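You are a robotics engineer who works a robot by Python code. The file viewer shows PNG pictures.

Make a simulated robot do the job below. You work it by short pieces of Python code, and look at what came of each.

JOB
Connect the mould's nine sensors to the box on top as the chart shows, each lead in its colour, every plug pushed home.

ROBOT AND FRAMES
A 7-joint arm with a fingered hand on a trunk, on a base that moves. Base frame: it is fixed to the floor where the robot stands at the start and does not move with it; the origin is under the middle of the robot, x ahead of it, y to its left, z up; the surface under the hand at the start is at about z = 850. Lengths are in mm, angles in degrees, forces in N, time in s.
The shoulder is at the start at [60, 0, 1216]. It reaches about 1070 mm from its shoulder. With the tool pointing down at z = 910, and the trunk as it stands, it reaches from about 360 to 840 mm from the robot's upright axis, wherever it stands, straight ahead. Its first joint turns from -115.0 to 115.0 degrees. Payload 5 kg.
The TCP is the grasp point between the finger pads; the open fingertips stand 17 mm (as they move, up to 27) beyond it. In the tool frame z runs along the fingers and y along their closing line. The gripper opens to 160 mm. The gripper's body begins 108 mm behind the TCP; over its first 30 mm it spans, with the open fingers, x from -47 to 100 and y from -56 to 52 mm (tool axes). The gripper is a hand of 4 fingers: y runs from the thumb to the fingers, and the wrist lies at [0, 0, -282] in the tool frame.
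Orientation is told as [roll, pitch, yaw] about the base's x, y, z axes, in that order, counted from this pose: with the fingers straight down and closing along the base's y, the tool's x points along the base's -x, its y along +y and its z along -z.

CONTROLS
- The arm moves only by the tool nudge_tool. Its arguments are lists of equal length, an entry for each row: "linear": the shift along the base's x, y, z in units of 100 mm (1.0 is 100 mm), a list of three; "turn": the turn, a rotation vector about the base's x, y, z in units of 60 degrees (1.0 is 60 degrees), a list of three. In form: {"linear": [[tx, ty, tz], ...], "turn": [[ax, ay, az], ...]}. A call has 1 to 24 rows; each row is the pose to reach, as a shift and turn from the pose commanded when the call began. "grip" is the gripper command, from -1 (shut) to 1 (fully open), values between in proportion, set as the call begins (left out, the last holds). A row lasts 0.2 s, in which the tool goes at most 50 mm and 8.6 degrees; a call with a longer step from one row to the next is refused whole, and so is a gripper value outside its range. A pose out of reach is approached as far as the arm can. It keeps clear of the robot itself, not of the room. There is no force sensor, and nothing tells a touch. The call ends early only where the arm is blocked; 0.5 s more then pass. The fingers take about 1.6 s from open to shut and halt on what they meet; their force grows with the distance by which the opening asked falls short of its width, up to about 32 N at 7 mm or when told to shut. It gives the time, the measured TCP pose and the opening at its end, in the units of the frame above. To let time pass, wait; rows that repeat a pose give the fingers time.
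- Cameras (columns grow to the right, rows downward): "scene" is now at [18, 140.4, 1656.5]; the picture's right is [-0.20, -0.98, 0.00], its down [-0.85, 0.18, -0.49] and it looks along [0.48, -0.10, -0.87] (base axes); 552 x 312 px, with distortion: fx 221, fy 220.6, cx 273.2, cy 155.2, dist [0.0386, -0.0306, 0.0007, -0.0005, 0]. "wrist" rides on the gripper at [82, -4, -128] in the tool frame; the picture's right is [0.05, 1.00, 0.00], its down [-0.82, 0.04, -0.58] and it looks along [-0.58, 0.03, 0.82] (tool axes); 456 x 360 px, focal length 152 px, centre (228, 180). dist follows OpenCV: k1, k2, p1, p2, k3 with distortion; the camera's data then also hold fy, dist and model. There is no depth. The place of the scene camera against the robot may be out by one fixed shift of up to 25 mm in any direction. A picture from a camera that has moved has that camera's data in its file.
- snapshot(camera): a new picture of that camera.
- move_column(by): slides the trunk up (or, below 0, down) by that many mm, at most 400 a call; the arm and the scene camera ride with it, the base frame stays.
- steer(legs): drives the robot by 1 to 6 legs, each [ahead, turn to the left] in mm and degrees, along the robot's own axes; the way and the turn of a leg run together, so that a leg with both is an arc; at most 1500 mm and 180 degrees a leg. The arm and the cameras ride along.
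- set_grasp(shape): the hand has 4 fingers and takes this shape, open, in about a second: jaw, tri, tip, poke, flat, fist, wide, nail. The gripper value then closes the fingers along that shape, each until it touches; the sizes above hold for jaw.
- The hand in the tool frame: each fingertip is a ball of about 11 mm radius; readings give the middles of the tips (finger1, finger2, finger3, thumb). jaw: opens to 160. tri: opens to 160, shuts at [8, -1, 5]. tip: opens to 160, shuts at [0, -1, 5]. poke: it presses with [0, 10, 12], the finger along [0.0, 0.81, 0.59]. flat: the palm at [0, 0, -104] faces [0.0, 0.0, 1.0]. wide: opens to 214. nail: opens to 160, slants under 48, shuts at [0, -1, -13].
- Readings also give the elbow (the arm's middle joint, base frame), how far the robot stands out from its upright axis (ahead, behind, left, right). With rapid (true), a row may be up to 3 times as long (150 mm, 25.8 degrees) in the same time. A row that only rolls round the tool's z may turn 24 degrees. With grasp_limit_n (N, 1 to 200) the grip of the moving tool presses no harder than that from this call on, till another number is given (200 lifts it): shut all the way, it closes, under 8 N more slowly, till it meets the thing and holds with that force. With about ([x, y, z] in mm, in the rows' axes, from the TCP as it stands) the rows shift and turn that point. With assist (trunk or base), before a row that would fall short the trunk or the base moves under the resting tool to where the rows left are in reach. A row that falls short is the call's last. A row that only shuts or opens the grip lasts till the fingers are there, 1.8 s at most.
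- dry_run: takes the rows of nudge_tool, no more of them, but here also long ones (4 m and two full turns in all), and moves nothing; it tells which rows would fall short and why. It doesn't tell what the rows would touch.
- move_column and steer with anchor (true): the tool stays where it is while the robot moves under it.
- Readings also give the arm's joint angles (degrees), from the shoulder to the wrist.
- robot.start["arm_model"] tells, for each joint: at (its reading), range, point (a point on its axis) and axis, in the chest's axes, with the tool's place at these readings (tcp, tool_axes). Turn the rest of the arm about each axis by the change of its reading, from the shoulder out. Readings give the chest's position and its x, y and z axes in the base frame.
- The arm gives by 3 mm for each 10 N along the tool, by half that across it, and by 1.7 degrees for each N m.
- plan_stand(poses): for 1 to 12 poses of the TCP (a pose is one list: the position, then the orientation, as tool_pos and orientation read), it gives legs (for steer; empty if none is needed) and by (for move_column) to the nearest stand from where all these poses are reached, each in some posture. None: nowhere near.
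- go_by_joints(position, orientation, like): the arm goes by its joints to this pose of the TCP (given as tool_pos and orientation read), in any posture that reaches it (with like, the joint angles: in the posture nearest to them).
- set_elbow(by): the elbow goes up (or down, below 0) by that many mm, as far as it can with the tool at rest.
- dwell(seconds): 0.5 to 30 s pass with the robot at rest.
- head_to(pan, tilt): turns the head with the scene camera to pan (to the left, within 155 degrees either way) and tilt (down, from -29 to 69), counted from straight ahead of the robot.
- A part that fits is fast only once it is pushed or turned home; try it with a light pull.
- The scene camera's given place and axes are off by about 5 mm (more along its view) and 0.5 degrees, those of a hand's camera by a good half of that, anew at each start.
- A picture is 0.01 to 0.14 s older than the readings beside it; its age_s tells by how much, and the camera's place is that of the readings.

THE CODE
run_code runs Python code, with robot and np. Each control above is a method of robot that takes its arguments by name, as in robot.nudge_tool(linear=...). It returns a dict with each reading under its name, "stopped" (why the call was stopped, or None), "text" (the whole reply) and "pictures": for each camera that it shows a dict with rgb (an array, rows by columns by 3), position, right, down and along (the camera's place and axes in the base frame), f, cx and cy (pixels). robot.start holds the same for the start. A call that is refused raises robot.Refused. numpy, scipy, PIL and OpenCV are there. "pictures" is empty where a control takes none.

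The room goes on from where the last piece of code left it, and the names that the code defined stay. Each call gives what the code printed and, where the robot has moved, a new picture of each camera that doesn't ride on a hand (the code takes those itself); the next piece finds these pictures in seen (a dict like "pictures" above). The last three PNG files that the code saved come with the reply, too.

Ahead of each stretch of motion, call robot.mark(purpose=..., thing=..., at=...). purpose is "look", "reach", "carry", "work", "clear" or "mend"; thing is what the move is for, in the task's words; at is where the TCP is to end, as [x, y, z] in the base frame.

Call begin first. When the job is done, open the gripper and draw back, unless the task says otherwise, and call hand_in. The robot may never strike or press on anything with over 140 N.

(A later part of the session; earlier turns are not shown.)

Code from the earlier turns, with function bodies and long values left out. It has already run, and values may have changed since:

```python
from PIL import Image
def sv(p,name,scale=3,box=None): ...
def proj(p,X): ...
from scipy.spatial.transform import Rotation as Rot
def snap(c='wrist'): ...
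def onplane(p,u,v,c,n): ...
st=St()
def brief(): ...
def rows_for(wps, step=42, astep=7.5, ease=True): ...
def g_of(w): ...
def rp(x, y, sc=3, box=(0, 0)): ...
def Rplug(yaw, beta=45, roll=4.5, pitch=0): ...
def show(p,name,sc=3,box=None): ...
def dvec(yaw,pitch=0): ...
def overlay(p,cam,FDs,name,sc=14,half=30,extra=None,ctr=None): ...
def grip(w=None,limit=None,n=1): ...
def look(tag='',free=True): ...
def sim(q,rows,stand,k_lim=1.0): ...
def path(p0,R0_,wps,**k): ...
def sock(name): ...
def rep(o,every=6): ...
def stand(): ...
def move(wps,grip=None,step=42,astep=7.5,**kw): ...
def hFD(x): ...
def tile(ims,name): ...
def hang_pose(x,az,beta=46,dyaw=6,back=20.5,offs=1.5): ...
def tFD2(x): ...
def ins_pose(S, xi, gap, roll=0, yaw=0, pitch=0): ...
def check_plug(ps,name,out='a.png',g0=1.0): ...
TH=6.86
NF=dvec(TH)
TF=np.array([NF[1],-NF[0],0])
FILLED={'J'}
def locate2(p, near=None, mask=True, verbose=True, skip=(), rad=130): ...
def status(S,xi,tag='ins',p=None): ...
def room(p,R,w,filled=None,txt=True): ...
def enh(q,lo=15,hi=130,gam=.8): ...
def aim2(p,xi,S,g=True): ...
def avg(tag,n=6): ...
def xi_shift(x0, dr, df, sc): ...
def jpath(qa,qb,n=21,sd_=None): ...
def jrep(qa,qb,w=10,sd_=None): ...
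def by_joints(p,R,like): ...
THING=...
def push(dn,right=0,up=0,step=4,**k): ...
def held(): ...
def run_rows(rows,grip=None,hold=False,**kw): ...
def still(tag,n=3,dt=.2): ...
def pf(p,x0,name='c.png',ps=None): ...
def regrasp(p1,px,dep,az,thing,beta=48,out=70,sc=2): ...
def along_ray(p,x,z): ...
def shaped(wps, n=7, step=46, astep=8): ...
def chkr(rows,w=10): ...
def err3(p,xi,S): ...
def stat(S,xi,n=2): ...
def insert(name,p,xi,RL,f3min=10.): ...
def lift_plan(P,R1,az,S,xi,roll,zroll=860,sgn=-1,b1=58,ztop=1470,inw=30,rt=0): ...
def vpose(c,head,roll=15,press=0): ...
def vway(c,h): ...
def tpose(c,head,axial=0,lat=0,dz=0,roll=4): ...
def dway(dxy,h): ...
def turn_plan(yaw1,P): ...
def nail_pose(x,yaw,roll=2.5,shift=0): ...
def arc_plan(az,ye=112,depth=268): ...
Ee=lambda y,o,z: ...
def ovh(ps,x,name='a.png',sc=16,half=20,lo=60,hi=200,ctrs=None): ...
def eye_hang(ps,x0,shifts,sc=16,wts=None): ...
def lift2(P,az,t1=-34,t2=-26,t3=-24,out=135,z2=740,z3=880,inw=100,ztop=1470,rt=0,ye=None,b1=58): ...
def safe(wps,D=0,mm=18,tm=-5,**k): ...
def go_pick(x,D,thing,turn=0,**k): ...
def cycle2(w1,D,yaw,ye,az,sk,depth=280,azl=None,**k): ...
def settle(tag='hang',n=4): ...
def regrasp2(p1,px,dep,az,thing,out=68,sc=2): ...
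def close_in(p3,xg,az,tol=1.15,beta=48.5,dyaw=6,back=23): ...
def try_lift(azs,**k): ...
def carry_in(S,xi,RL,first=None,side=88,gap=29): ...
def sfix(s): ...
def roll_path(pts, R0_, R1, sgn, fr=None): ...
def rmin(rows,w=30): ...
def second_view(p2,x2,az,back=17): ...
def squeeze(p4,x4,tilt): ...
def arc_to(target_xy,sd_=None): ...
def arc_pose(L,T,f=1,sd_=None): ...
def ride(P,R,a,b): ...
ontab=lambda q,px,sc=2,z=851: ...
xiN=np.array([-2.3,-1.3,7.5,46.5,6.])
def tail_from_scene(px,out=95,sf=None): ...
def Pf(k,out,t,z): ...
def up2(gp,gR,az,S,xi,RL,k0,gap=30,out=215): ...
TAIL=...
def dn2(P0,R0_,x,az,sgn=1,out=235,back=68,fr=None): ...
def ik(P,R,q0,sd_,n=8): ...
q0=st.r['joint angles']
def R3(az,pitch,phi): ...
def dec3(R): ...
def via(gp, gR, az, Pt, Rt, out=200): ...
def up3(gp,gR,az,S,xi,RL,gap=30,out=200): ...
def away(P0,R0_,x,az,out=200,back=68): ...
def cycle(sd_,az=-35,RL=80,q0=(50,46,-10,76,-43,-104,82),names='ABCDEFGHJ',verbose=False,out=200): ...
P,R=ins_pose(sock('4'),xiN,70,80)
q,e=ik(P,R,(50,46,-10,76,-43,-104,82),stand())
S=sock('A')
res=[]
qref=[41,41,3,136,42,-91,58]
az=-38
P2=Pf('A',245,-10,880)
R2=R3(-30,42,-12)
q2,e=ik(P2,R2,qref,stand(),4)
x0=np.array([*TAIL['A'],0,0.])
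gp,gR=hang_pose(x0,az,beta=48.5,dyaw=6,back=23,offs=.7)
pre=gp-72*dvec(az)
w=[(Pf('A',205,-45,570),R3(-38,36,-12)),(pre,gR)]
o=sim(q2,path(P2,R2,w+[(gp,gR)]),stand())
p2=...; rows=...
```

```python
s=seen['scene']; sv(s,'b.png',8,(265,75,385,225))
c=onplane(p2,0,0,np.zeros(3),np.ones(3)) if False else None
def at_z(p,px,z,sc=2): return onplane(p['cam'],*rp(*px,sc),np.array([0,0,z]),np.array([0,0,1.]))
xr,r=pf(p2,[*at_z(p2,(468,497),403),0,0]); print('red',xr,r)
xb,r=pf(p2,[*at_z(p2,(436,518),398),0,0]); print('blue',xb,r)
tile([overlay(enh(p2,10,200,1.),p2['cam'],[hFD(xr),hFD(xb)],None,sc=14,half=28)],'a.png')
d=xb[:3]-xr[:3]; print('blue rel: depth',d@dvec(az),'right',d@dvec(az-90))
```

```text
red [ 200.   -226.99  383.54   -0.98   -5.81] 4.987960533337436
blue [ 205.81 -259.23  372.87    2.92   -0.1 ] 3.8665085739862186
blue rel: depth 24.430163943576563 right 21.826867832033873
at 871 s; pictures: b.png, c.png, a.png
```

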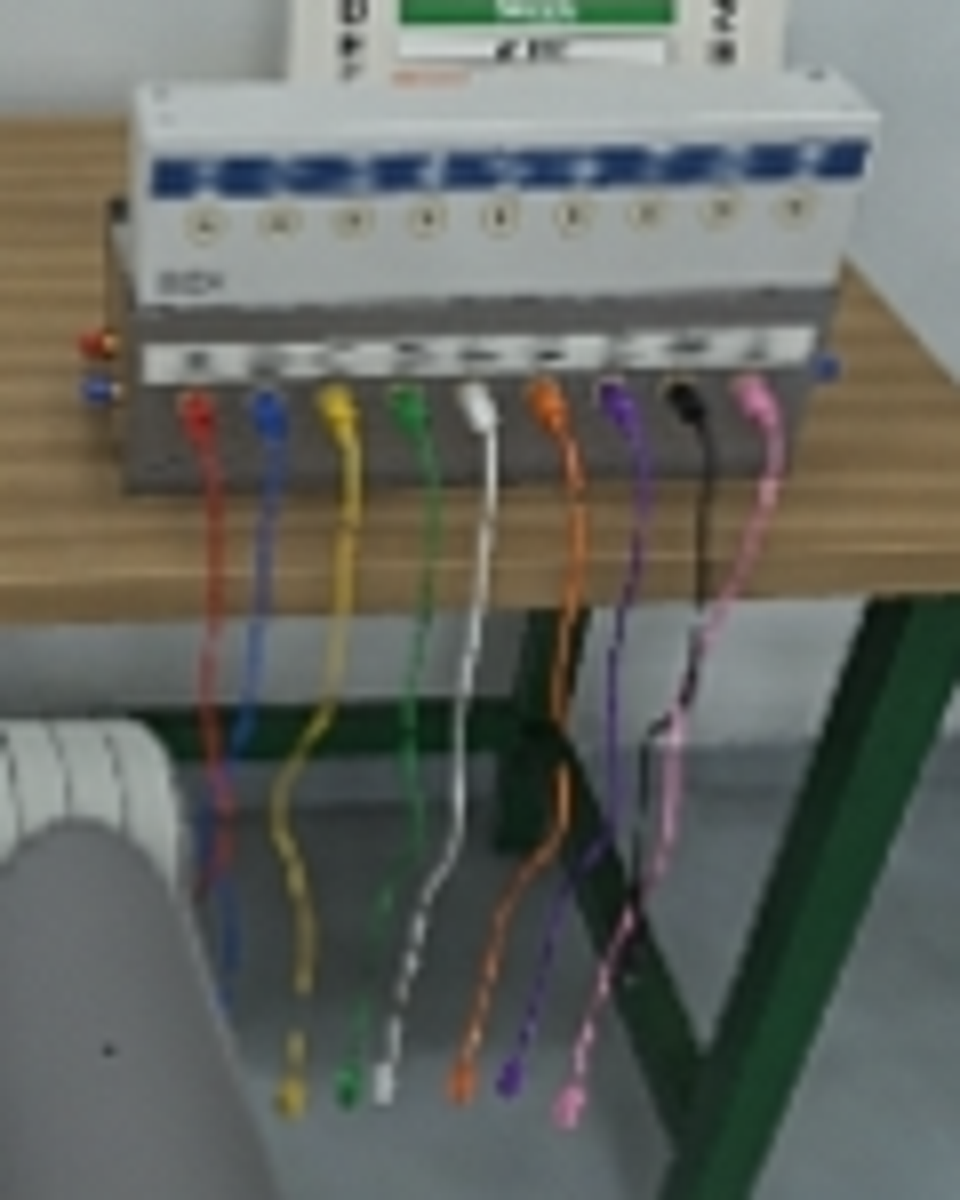

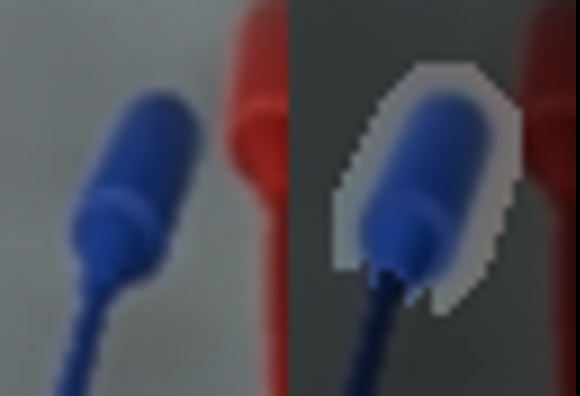

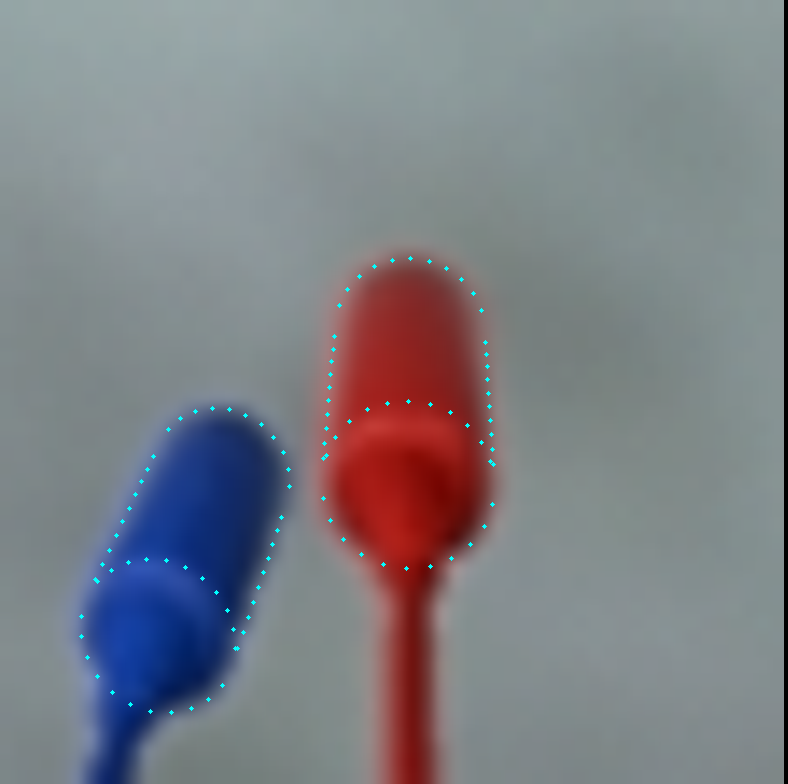

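```python
x2=np.r_[xr[:3],xr[3:]*.6]
robot.mark(purpose='reach',thing='red lead',at=list(hang_pose(x2,az,beta=48.5,dyaw=6,back=23,offs=.7)[0]))
p3,x3,x23=second_view(p2,x2,az); brief(); show(p3,'b.png',2)
```

```text
face 51.4 thumbM; table 183.1 body; plug 331.4 body; cord 279.9 body;
view3 [ 201.64 -229.1   373.     -5.97   -2.74] 5.1
2+3   [ 201.14 -227.7   378.64   -4.89   -3.03] 5.5
t 872.1 pos [181.8, -211.4, 398.1] ori [12.5, 42.3, 150.2] w 30.6 cmd-meas [ 0.13 -2.06 -0.5 ] q [30.8, 88.5, 11.5, 64.9, 100.4, -54.6, 50.3] stop None
at 872 s; pictures: scene, c.png, a.png, b.png
```

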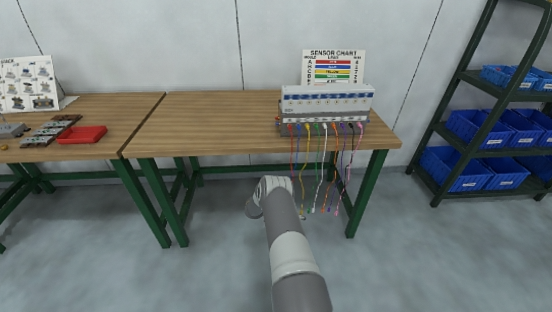

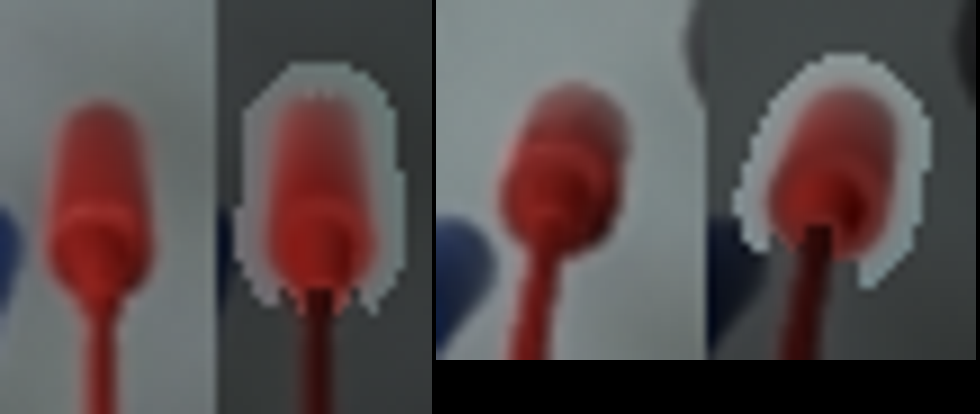

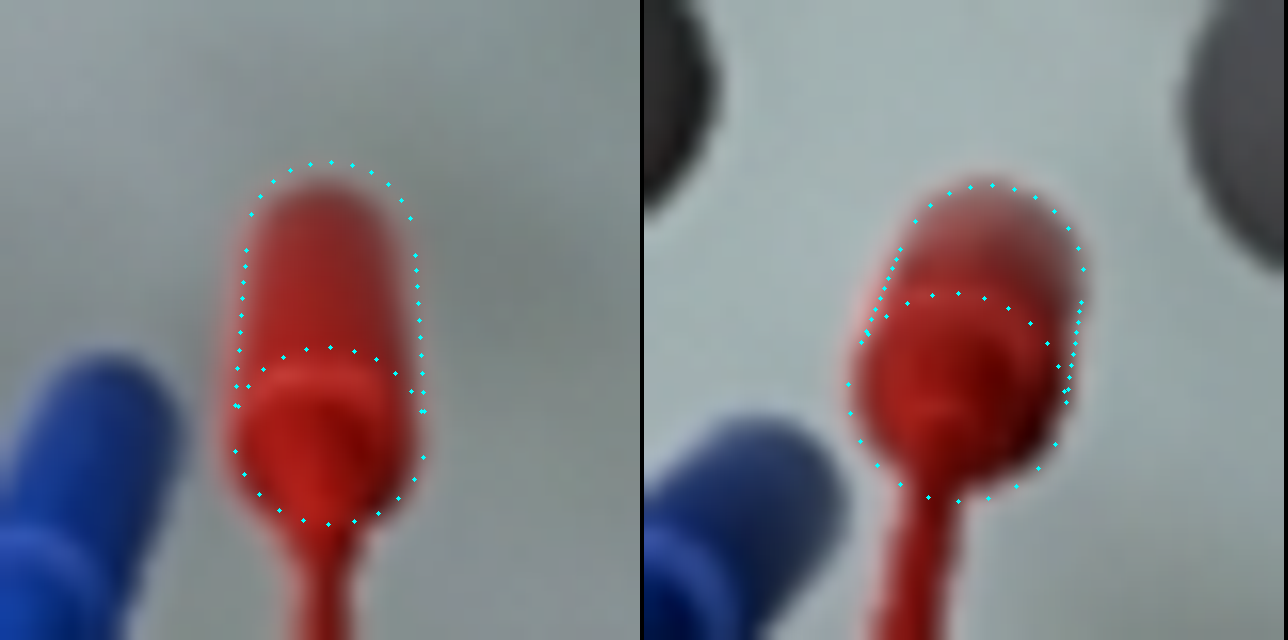

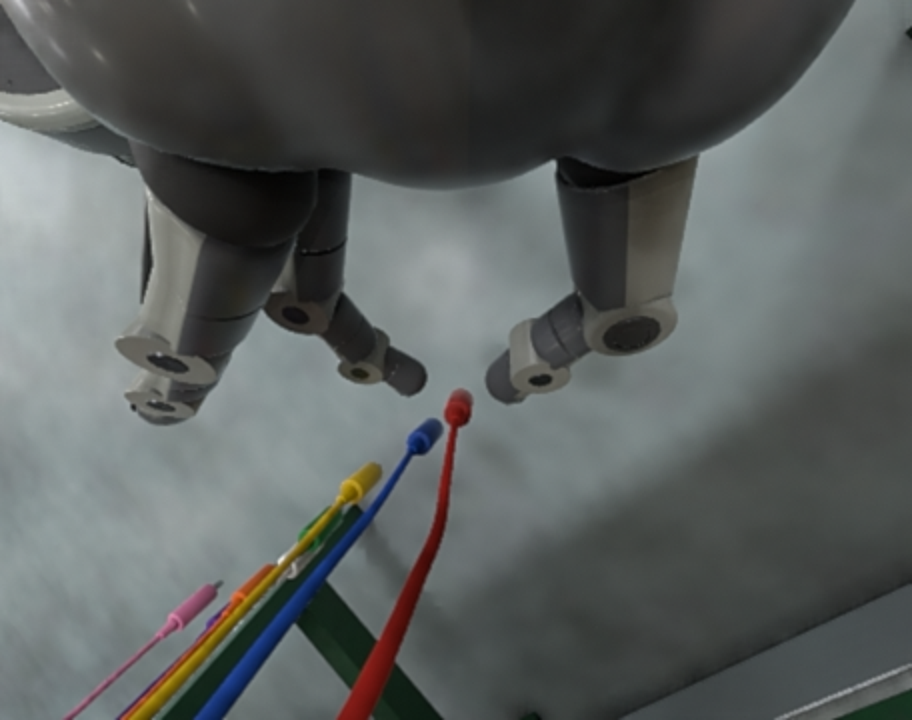

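```python
xe=eye_hang([p2,p3],x23,[((-4,6),(-4,14)),((0,-10),(-2,-9))]); print(xe); ovh([p2,p3],xe,lo=10,hi=200)
q=still('pre2'); print(pf(q,xe))
```

```text
res [-0.34 -0.08 -0.22  0.32  0.3   0.06  0.2  -0.28]
[ 199.9  -226.24  383.06   -4.01   -4.04]
motion 0.02
(array([ 201.61, -228.92,  373.84,   -5.75,   -2.94]), np.float64(4.3964185934149675))
at 872 s; pictures: a.png, c.png
```

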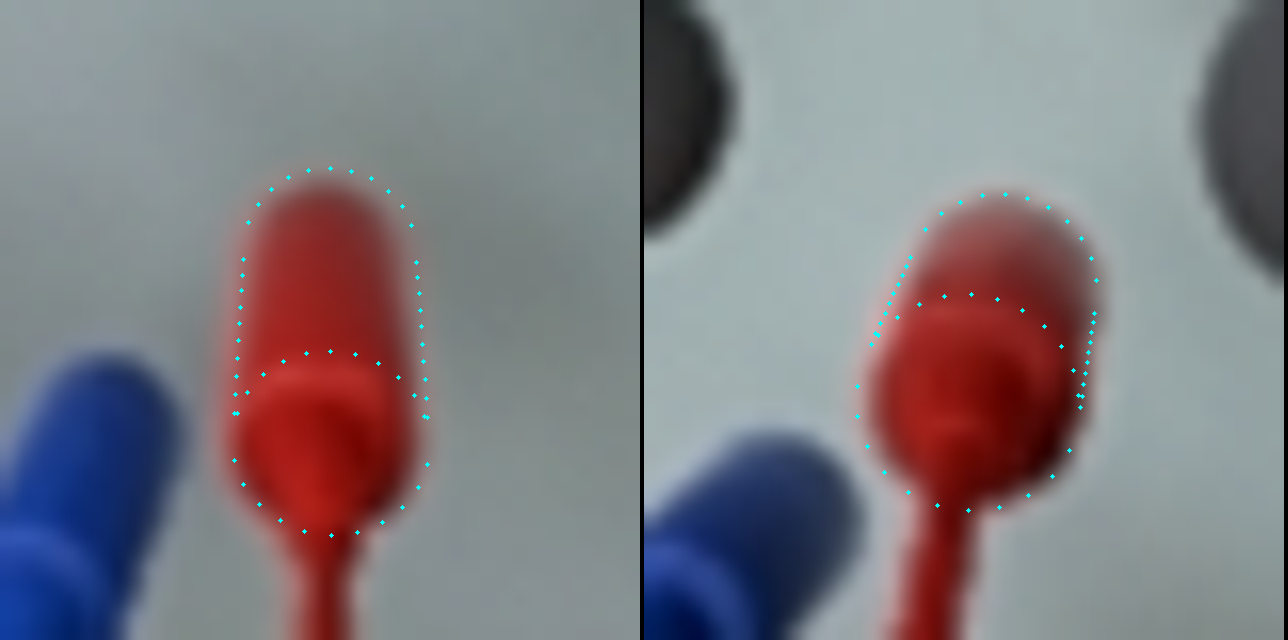

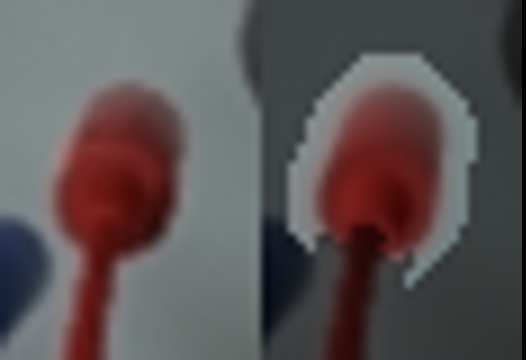

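```python
xg=along_ray(p3,np.r_[x3[:3],-4.5,-3.5],381); print(xg)
p5,x4,xi=close_in(p3,xg,az,back=20.5)
```

```text
[ 200.58 -226.53  381.     -4.5    -3.5 ]
[ 198.94 -226.07  381.     -4.77   -2.76] {'back': 22.2, 'pinch_left': 0.9, 'pinch_up': -1.2, 'beta': 47.8, 'dyaw': 6.7}
[ 199.1  -225.48  381.     -6.54   -2.5 ] {'back': 19.5, 'pinch_left': 0.5, 'pinch_up': 0.9, 'beta': 46.2, 'dyaw': 5.7}
t 875.2 pos [196.2, -224.0, 390.6] ori [15.2, 39.2, 151.9] w 12.4 cmd-meas [ 0.16 -0.05 -0.48] q [33.3, 91.3, 14.4, 57.8, 105.5, -55.7, 39.0] stop None
[[30.7, 111.0, -4.5], [-0.2, 15.4, 4.9], [-29.2, 108.9, -2.9], [-0.3, -15.4, 2.7]] apart 30.8
[ 0.91  0.13  5.63 47.31  5.94]
at 875 s; pictures: scene, c.png, a.png
```

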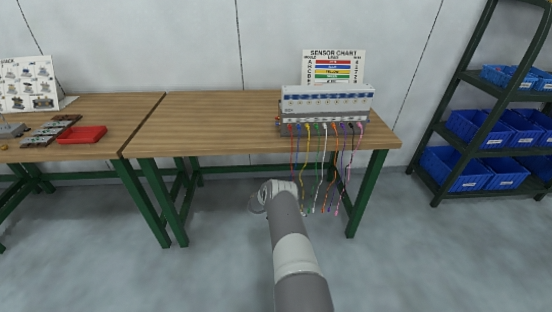

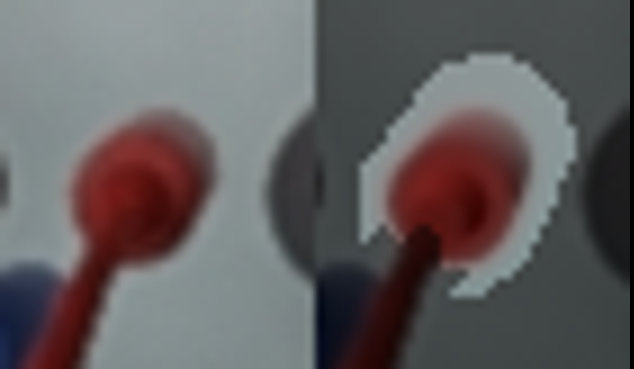

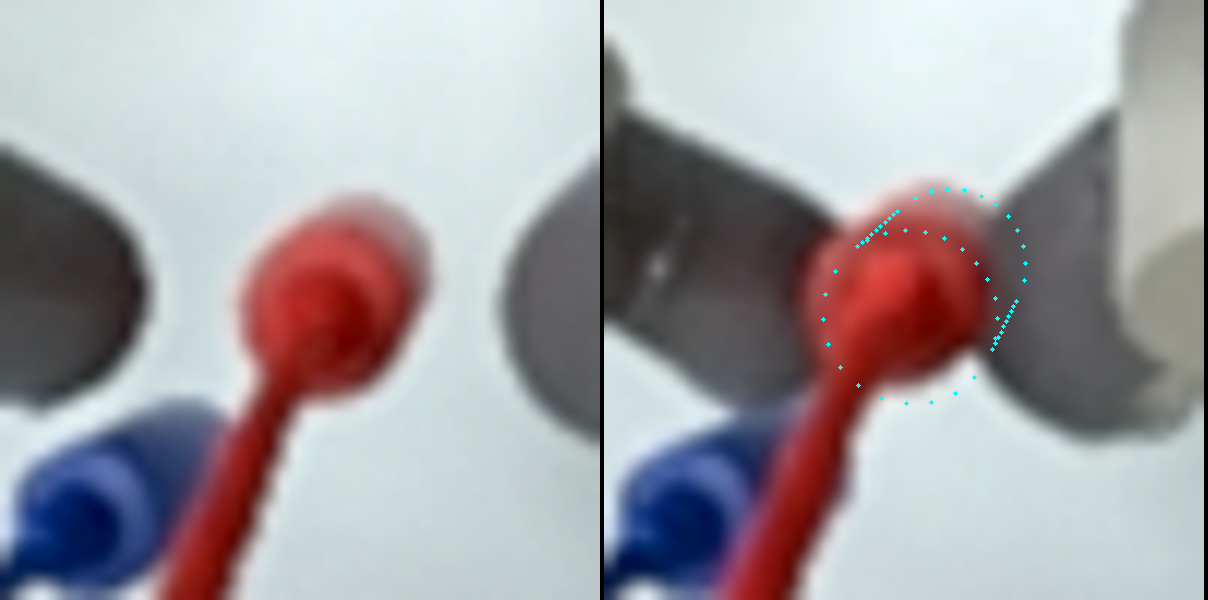

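```python
xi=xi_shift(xi,(-14,-22),(-22,-12),12); print(xi)
RL=80; S=sock('4'); w=up3(st.cp,st.cR,az,S,xi,RL)
print(rep(sim(st.r['joint angles'],rows_for(w),stand())),rmin(rows_for(w),10))
rows=shaped(w[:4],n=4,step=44)
if chkr(rows) and len(rows)<=24:
    robot.mark(purpose='carry',thing='red lead',at=list(ins_pose(S,xi,.6,RL)[0]))
    run_rows(rows,hold=True); brief(); p=avg('up',2); show(p,'a.png',2); s=snap('scene'); sv(s,'b.png',6,(235,75,395,225))
```

```text
[-0.37  1.66  4.69 48.8   3.93]
maxerr 0  min|q6| 57  maxstep 11  q4max 139 q1 20..51 q5 -37..105 q7 44..85 end [  51.   46.  -29.   78.  -36. -106.   85.] {'face': (39.8, 'thumb'), 'table': (90.5, 'f1'), 'plug': (61.2, 'thumbP'), 'cord': (55.0, 'thumbP')}
21 rows maxerr 0  min|q6| 56  maxstep 11  q4max 139 q1 20..33 q5 -2..105 q7 40..63 end [ 33.  30. -28. 137.  -2. -89.  57.] {'face': (np.float64(58.9), 'thumbM'), 'table': (np.float64(90.9), 'f1'), 'plug': (np.float64(143.3), 'f1'), 'cord': (np.float64(96.4), 'f1')}
t 879.9 pos [93.0, -319.6, 881.2] ori [82.4, 10.5, -81.3] w 12.4 cmd-meas [ 0.11  1.48 -1.2 ] q [34.6, 29.7, -27.1, 136.8, -3.0, -88.1, 55.9] stop None
at 880 s; pictures: scene, a.png, b.png
```

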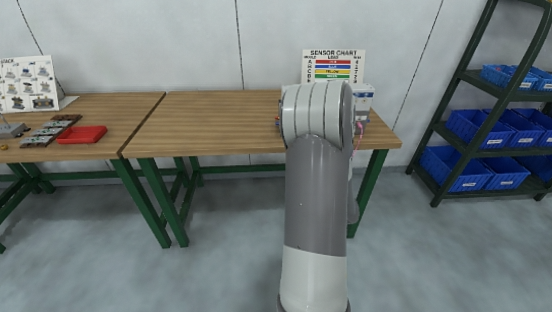

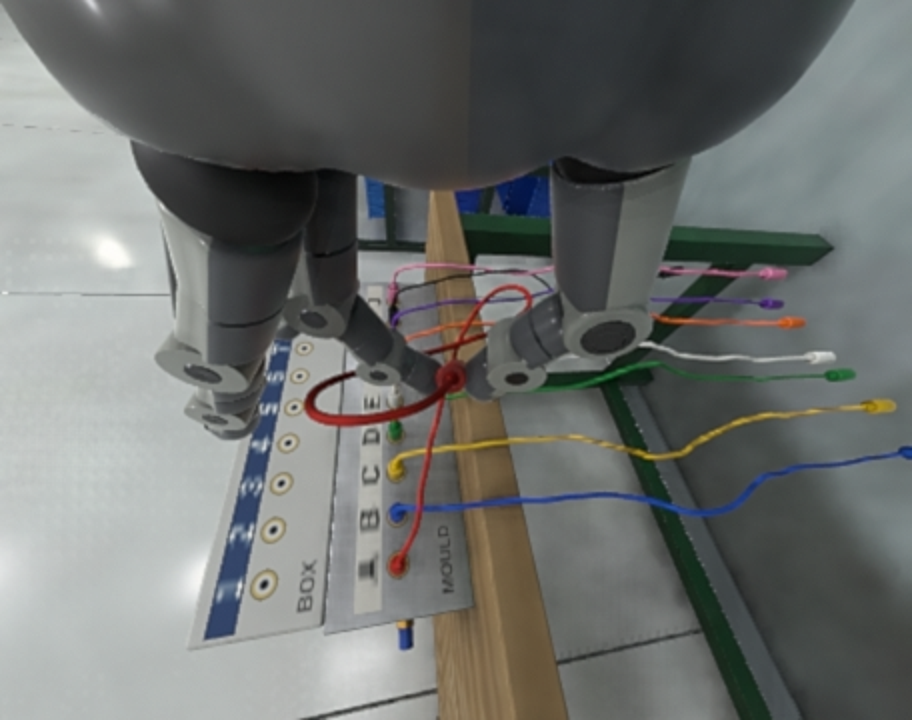

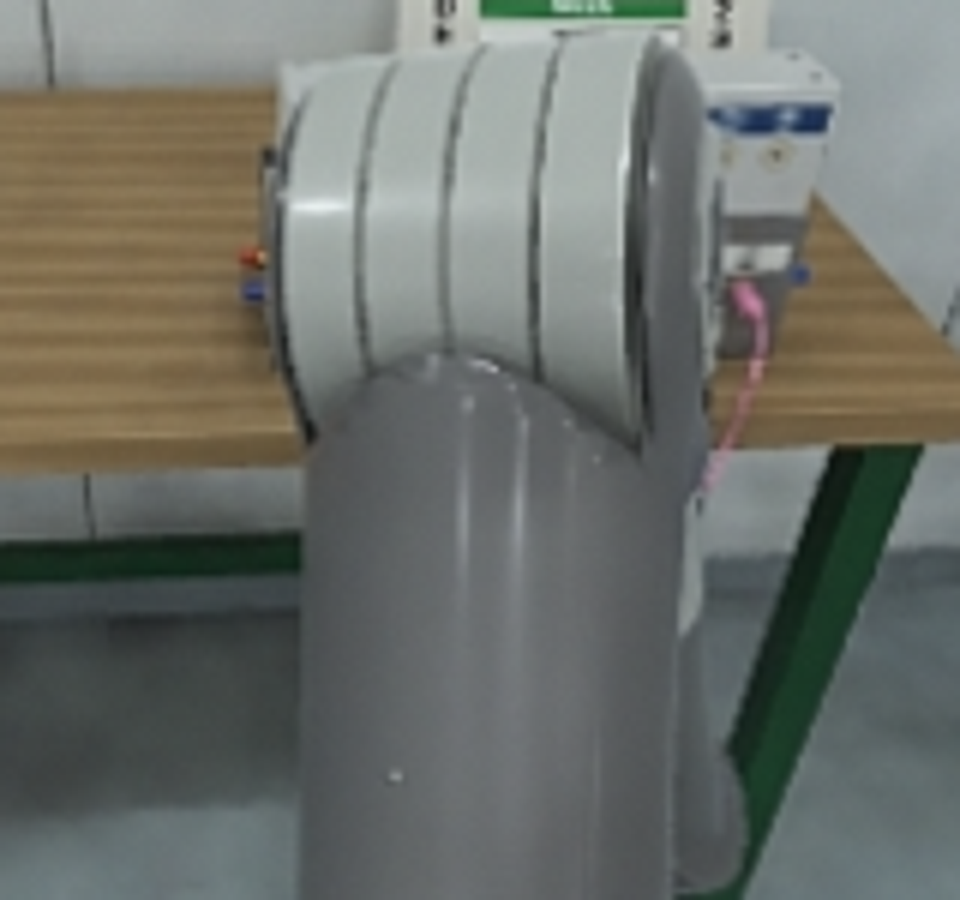

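```python
F,d=tFD2(xi); dw=st.cR@d; print('plug heading',np.degrees(np.arctan2(dw[1],dw[0])),'pitch',np.degrees(np.arcsin(dw[2])),dec3(st.cR),(st.cp-sock('A'))@TF)
Rh=ins_pose(S,xi,90,RL,yaw=-38)[1]; print(dec3(Rh))
w=[(Pf('4',205,60,935),st.cR),(Pf('4',190,85,1015),Rh)]
rows=shaped(w,n=4,step=36)
if chkr(rows):
    run_rows(rows,hold=True); brief(); p=avg('up',2); show(p,'a.png',2)
```

```text
plug heading -30.94752372136751 pitch -16.295158675565904 [ 10.36   7.24 -79.47] 79.45069700960785
[  10.08    3.64 -100.11]
10 rows maxerr 0  min|q6| 82  maxstep 4  q4max 136 q1 35..40 q5 -25..-4 q7 52..62 end [ 38.  22. -41. 123. -25. -82.  52.] {'face': (np.float64(172.4), 'f3'), 'table': (np.float64(104.3), 'thumb'), 'plug': (np.float64(151.1), 'f3'), 'cord': (np.float64(108.3), 'f2')}
t 882.4 pos [119.4, -440.9, 1015.9] ori [86.2, -10.1, -79.3] w 12.4 cmd-meas [-1.36 -0.67 -0.9 ] q [39.2, 21.8, -39.8, 123.3, -25.9, -80.9, 51.6] stop None
at 883 s; pictures: scene, a.png
```

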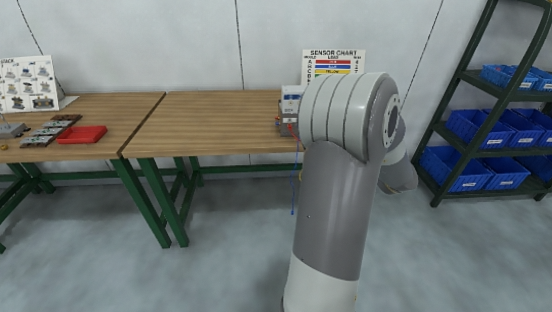

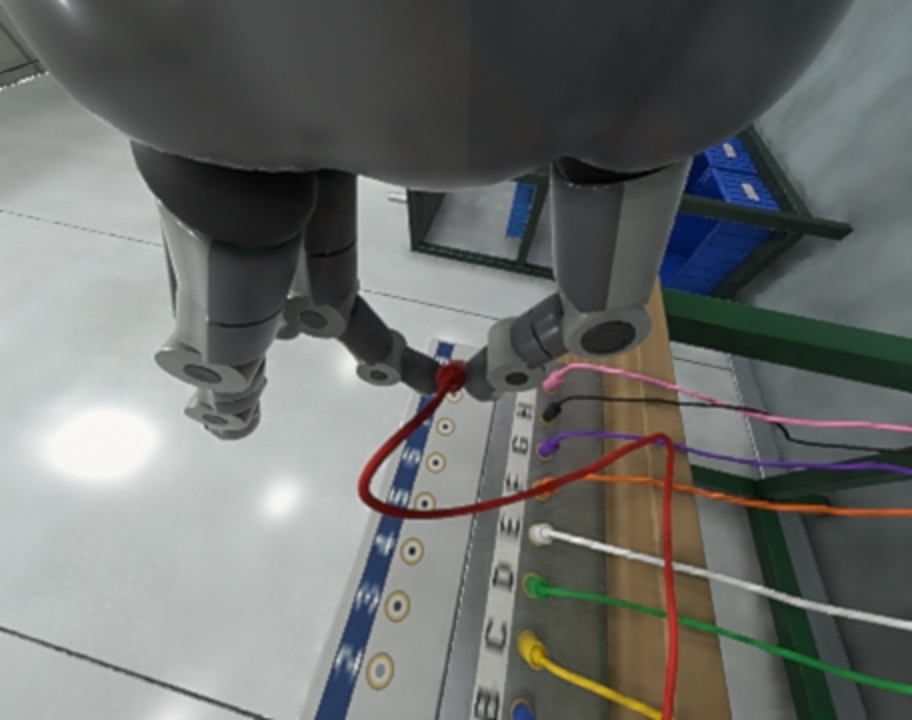

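```python
p1,R1=ins_pose(S,xi,85,RL); p2_,_=ins_pose(S,xi,32,RL)
w=[(p1+12*TF,R1,36),(p2_,R1,20)]
rows=shaped(w,n=4)
if chkr(rows):
    run_rows(rows,hold=True); brief(); p=status(S,xi,p=avg('ins',3)); Image.fromarray(aim2(p,xi,S)).save('a.png'); show(p,'b.png',2)
```

```text
11 rows maxerr 0  min|q6| 83  maxstep 8  q4max 122 q1 40..54 q5 -39..-27 q7 53..83 end [  53.   45.  -25.   79.  -39. -104.   83.] {'face': (np.float64(41.8), 'thumb'), 'table': (np.float64(106.9), 'thumbP'), 'plug': (np.float64(62.7), 'thumbP'), 'cord': (np.float64(56.0), 'thumbP')}
t 885.1 pos [241.1, -342.9, 1023.5] ori [86.3, -10.2, -41.1] w 12.4 cmd-meas [ 0.54 -1.31 -0.5 ] q [53.3, 45.1, -25.0, 78.4, -39.3, -104.5, 83.5] stop None
rings 1(-0.0,-0.0|0.8) 2(-0.1,0.3|0.4) 5(-0.0,-0.0|1.0) 6(0.0,0.0|1.0) 7(-0.2,-0.1|0.5) corr [ 0.16 -2.29 -0.25] sd [0.3  0.22 0.18]
{'gap': 32.4, 'tip_right': 0.86, 'tip_up': 0.83, 'yaw': 0.0, 'pitch': 0.1} lag n,t,z [ 0.4 -0.9 -0.8] w 12.4 [-0.2, 15.4, 4.9] [-0.3, -15.4, 2.7] dR [-0.14 -0.08  0.  ]
at 886 s; pictures: scene, a.png, b.png
```

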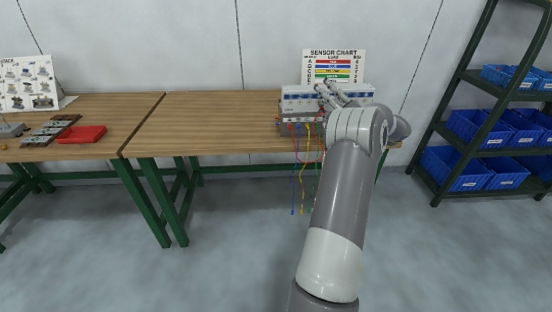

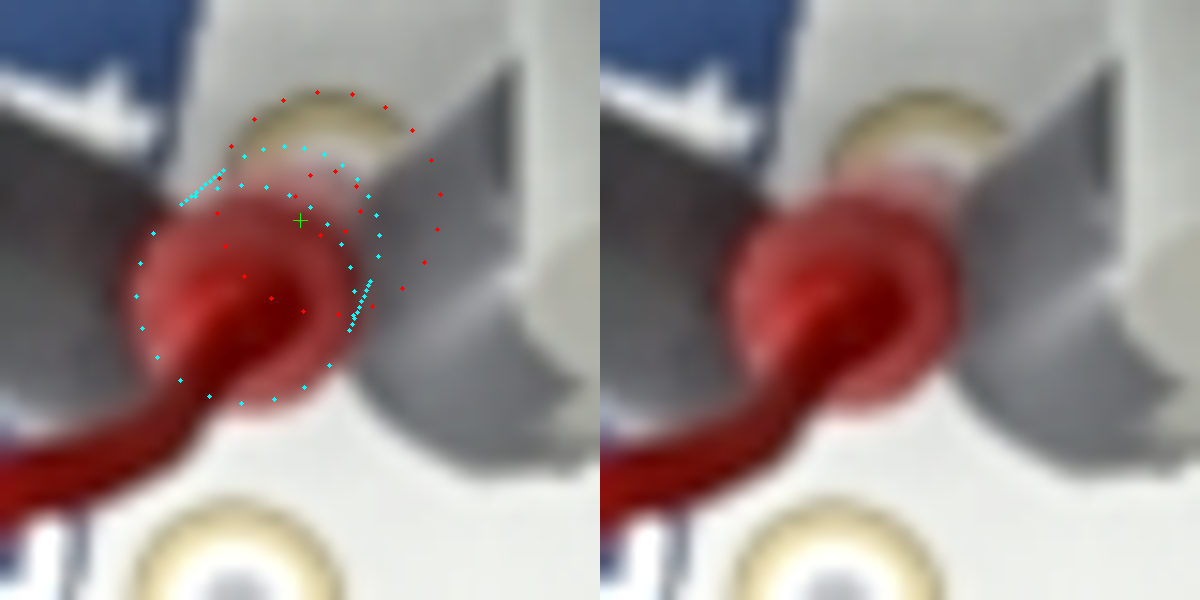

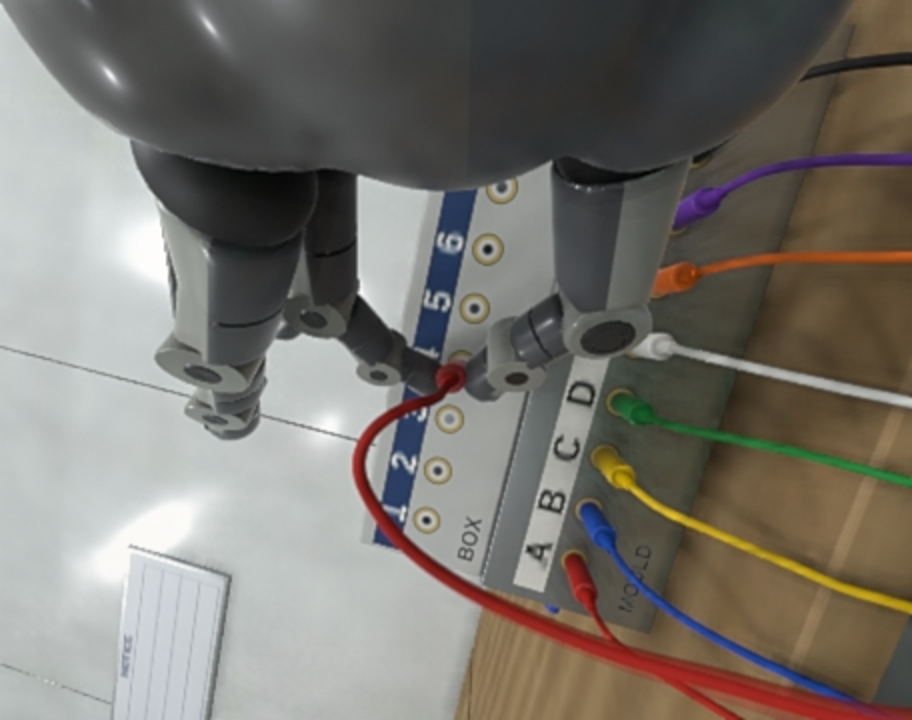

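```python
xi=xi_shift(xi,(-1,5),(0,11),15); print(xi)
def insert2(name,p,xi,RL):
    S=sock(name); robot.mark(purpose='work',thing=THING[name],at=list(ins_pose(S,xi,.6,RL)[0])); ims=[]
    tp,R=ins_pose(S,xi,16,RL); dR=R@p['eR'].T; tgt=st.cp+tp-p['ep']
    yl=R[:,1]-(R[:,1]@NF)*NF; yl/=np.linalg.norm(yl); ul=np.cross(NF,yl)
    move([(tgt-7*NF,dR@st.cR,7),(tgt,dR@st.cR,4)],hold=True); p=stat(S,xi)
    for k in range(2):
        g,et,eb,lag=err3(p,xi,S)
        if np.linalg.norm(et)<.75: break
        push(min(.8,max(g-14.5,0)),right=-1.1*et[0],up=-1.1*et[1]); p=stat(S,xi)
    g,et,eb,lag0=err3(p,xi,S); ims.append(aim2(p,xi,S)[:,:600])
    if np.linalg.norm(et)>1.1: print('NOT CENTRED'); tile(ims,'a.png'); return p
    b=.2*yl+.2*ul
    push(g-6,right=-et[0]+b@TF,up=-et[1]+b[2],step=2.4); p=stat(S,xi); g,et,eb,lag=err3(p,xi,S); ims.append(aim2(p,xi,S)[:,:600])
    if lag-lag0>3.3 and g>7.5: print('BINDS'); tile(ims,'a.png'); return p
    for k in range(4):
        dn=np.clip(g+1.5+6.5-(lag-lag0),2.5,9 if k==0 else 6)
        move([(st.cp+dn*NF+.06*dn*yl-.6*et[0]*TF+[0,0,-.6*et[1]],st.cR)],step=2.3); p=stat(S,xi)
        g1,et,eb,lag=err3(p,xi,S); adv=g-g1; g=g1
        if lag-lag0>6.3 and (adv<.45*dn or lag-lag0>8): break
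        if g<-5.5: print('SLIPS?'); break
    ims.append(aim2(p,xi,S)[:,:600]); tile(ims,'a.png'); return p
print(room(*ins_pose(S,xi,0,RL),10))
p=insert2('4',p,xi,RL); brief()
```

```text
[-0.    1.69  5.02 49.9   4.12]
face 9.8 thumb; table 106.4 thumbP; plug 43.3 thumbP; cord 43.6 thumbP;
gap 15.7 tip [ 0.8 -0.9] lag 0.1 -1.6 -0.1 f3 25.6 yaw -0.1 pitch -0.3 [-0.2, 15.4, 4.9] [-0.3, -15.4, 2.7]
gap 15.8 tip [-0.1 -0.3] lag 1.0 -1.4 0.3 f3 25.7 yaw -0.3 pitch -0.3 [-0.2, 15.4, 4.9] [-0.3, -15.4, 2.7]
gap 5.1 tip [ 1.  -0.3] lag 0.1 -2.3 0.8 f3 14.9 yaw -0.1 pitch -0.3 [-0.2, 15.4, 4.9] [-0.3, -15.4, 2.7]
gap -0.8 tip [0.2 0.4] lag 3.2 -2.4 0.8 f3 9.1 yaw 0.1 pitch -0.2 [-0.2, 15.4, 4.9] [-0.3, -15.4, 2.7]
gap -4.8 tip [-0.3  0.2] lag 4.2 -2.0 1.1 f3 5.2 yaw -0.0 pitch -0.3 [-0.2, 15.4, 4.9] [-0.3, -15.4, 2.7]
gap -5.0 tip [-0.3  0.1] lag 6.5 -1.9 1.1 f3 4.6 yaw 0.1 pitch -0.5 [-0.2, 15.4, 4.9] [-0.3, -15.4, 2.7]
gap -5.3 tip [-0.4 -0.1] lag 8.7 -1.7 1.2 f3 3.7 yaw 0.3 pitch -0.7 [-0.2, 15.4, 4.9] [-0.2, -13.9, 2.0]
t 891.3 pos [278.2, -338.7, 1023.7] ori [86.1, -9.8, -42.0] w 13.1 cmd-meas [8.87 1.51 0.89] q [52.9, 49.5, -24.7, 70.3, -39.7, -100.1, 85.8] stop None
at 891 s; pictures: scene, a.png
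```

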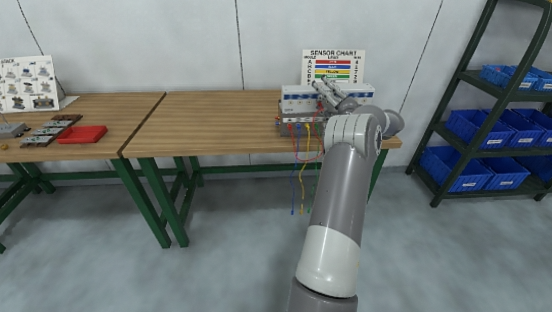

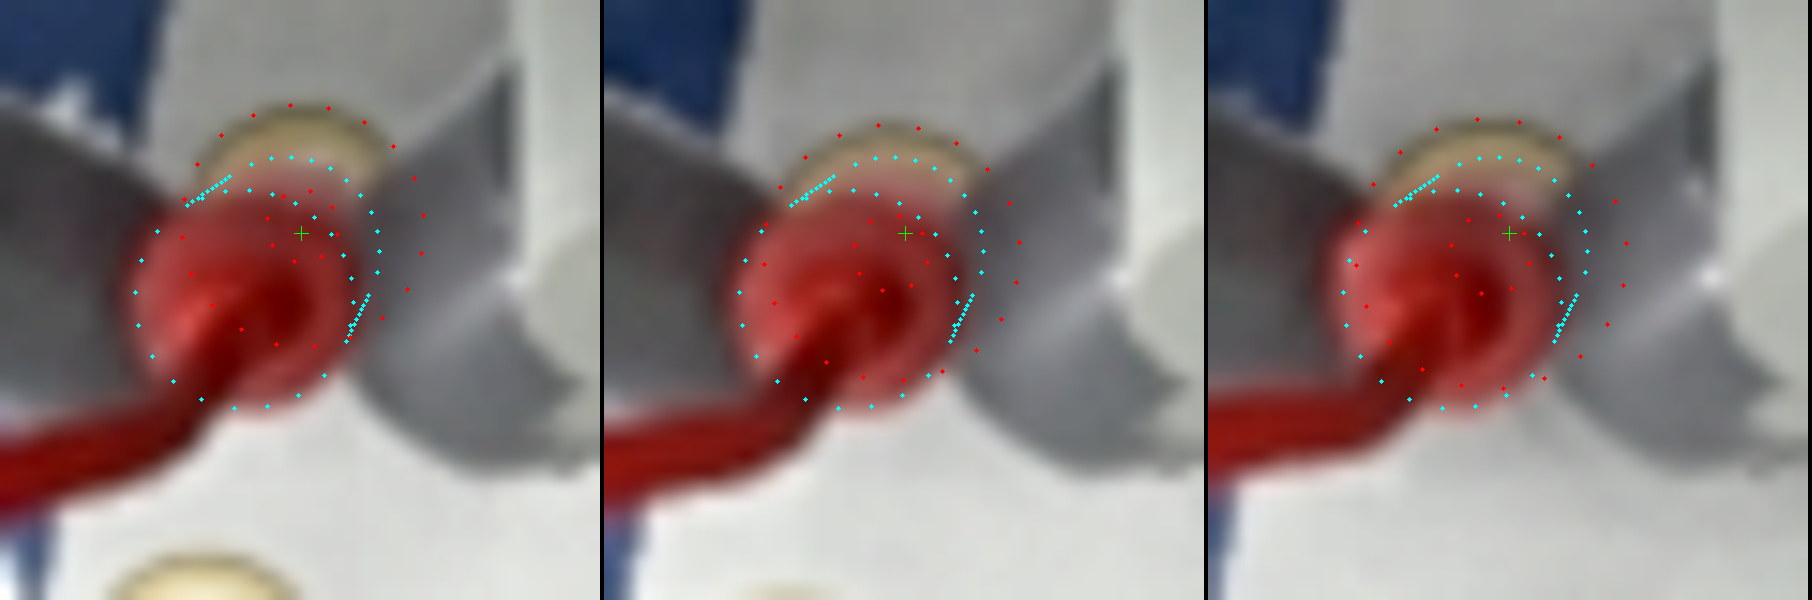

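```python
def check_view(name,nb=(),p=None):
    S=sock(name); p=p or avg('check'+name,3); locate2(p,name); ims=[]
    for k in (name,)+tuple(nb):
        z,_=check_plug([p],k); ims.append(overlay(enh(p,5,230),p['cam'],[(sock(k)-.7*NF,NF)],None,sc=12,half=20))
        if k==name: ims.insert(0,overlay(enh(p,5,230),p['cam'],[],None,sc=12,half=20,ctr=proj(p['cam'],S-14.7*NF)[0]))
    tile(ims,'a.png'); show(p,'b.png',2); return p
def release2(name,p,nb=(),w=21,lag0=.3,back=62,right=70,yaw=0):
    S=sock(name); lag=p['cp']-p['ep']
    robot.mark(purpose='clear',thing=THING[name],at=list(st.cp-back*NF+right*TF))
    move([(st.cp-((lag@NF)-lag0)*NF,st.cR)],step=5)
    q=look('eased'); locate2(q,name,verbose=False,skip=name); lag=q['cp']-q['ep']; print('eased lag',np.round([lag@NF,lag@TF,lag[2]],1),'moved back',round((p['ep']-q['ep'])@NF,1))
    grip(w)
    Rr=Rot.from_euler('z',yaw,degrees=True).as_matrix()@st.cR
    run_rows(shaped([(st.cp-26*NF+16*TF,st.cR,12),(st.cp-back*NF+right*TF,Rr,28)],n=2)); brief()
    FILLED.add(name); return check_view(name,nb)
p=release2('4',p)
```

```text
eased lag [ 0.8 -1.6  1.1] moved back 0.5
t 895.3 pos [228.0, -415.2, 1023.3] ori [86.8, -10.1, -42.3] w 21.8 cmd-meas [-2.45  0.1   1.29] q [60.9, 47.7, -23.5, 73.6, -39.0, -109.4, 87.6] stop None
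rings 2(-0.0,0.0|0.9) 6(0.1,-0.1|0.4) 7(0.0,0.0|1.0) 8(-0.0,0.0|1.0) 9(-0.2,-0.1|0.6) corr [-0.48 -1.41 -0.07] sd [0.33 0.29 0.21]
4 gap,right,up,yaw,pitch [-1.96 -0.11 -0.03  0.41 -0.12] rms 6.0
at 895 s; pictures: scene, a.png, b.png
```

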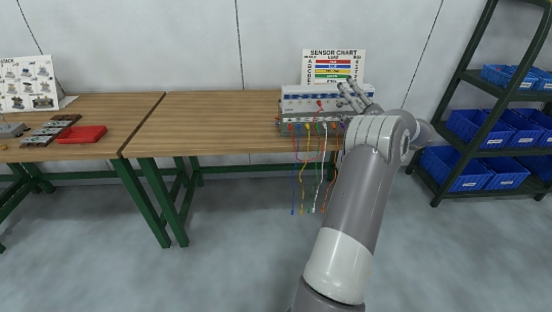

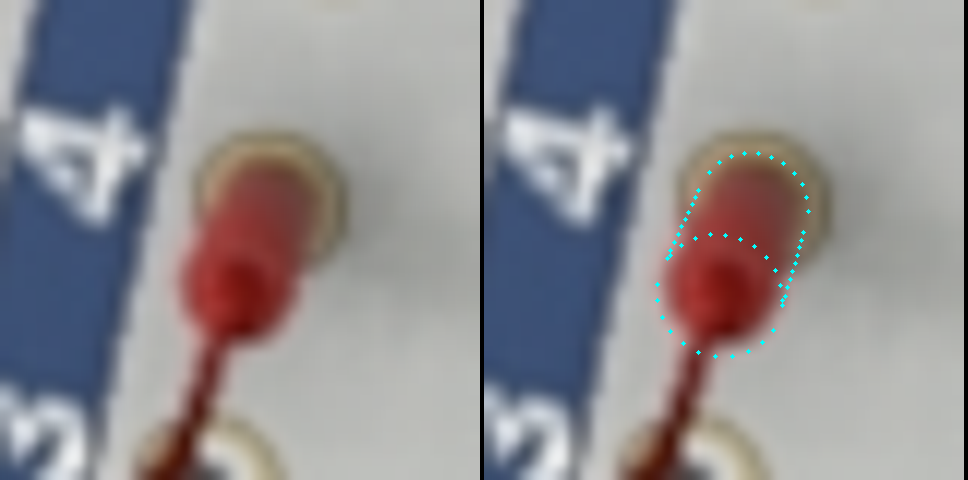

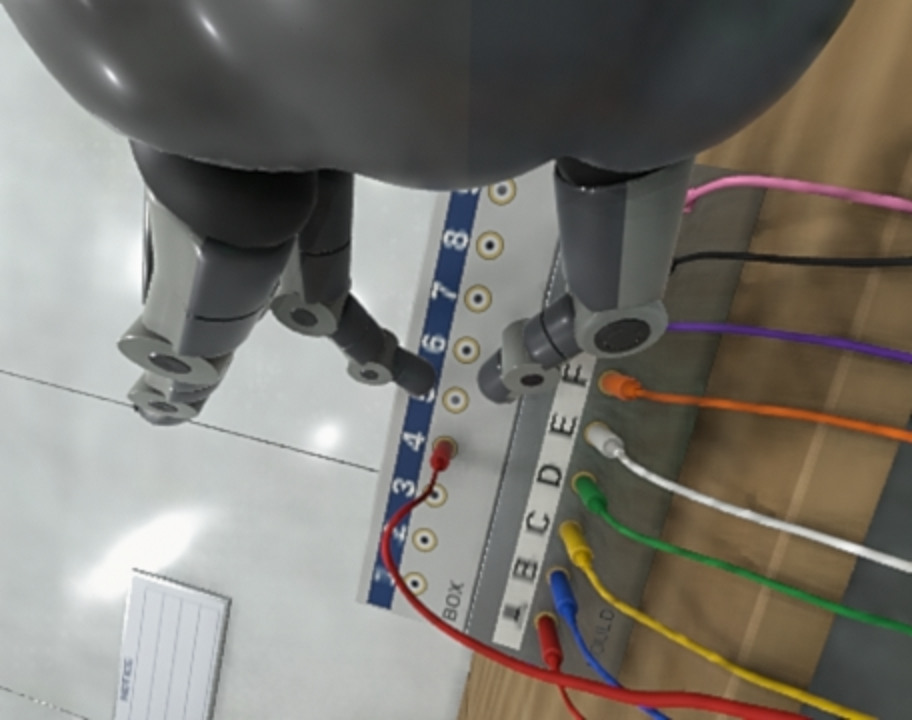

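```python
s=seen['scene']; sv(s,'a.png',8,(265,75,385,225)); pc4=p
sf=sfix(s); print('sockets in scene',proj(sf,[sock('1'),sock('4'),sock('A')]).round(1))
```

```text
sockets in scene [[290.2 102.1]
 [317.9 101.4]
 [289.  124.4]]
at 895 s; pictures: a.png
```

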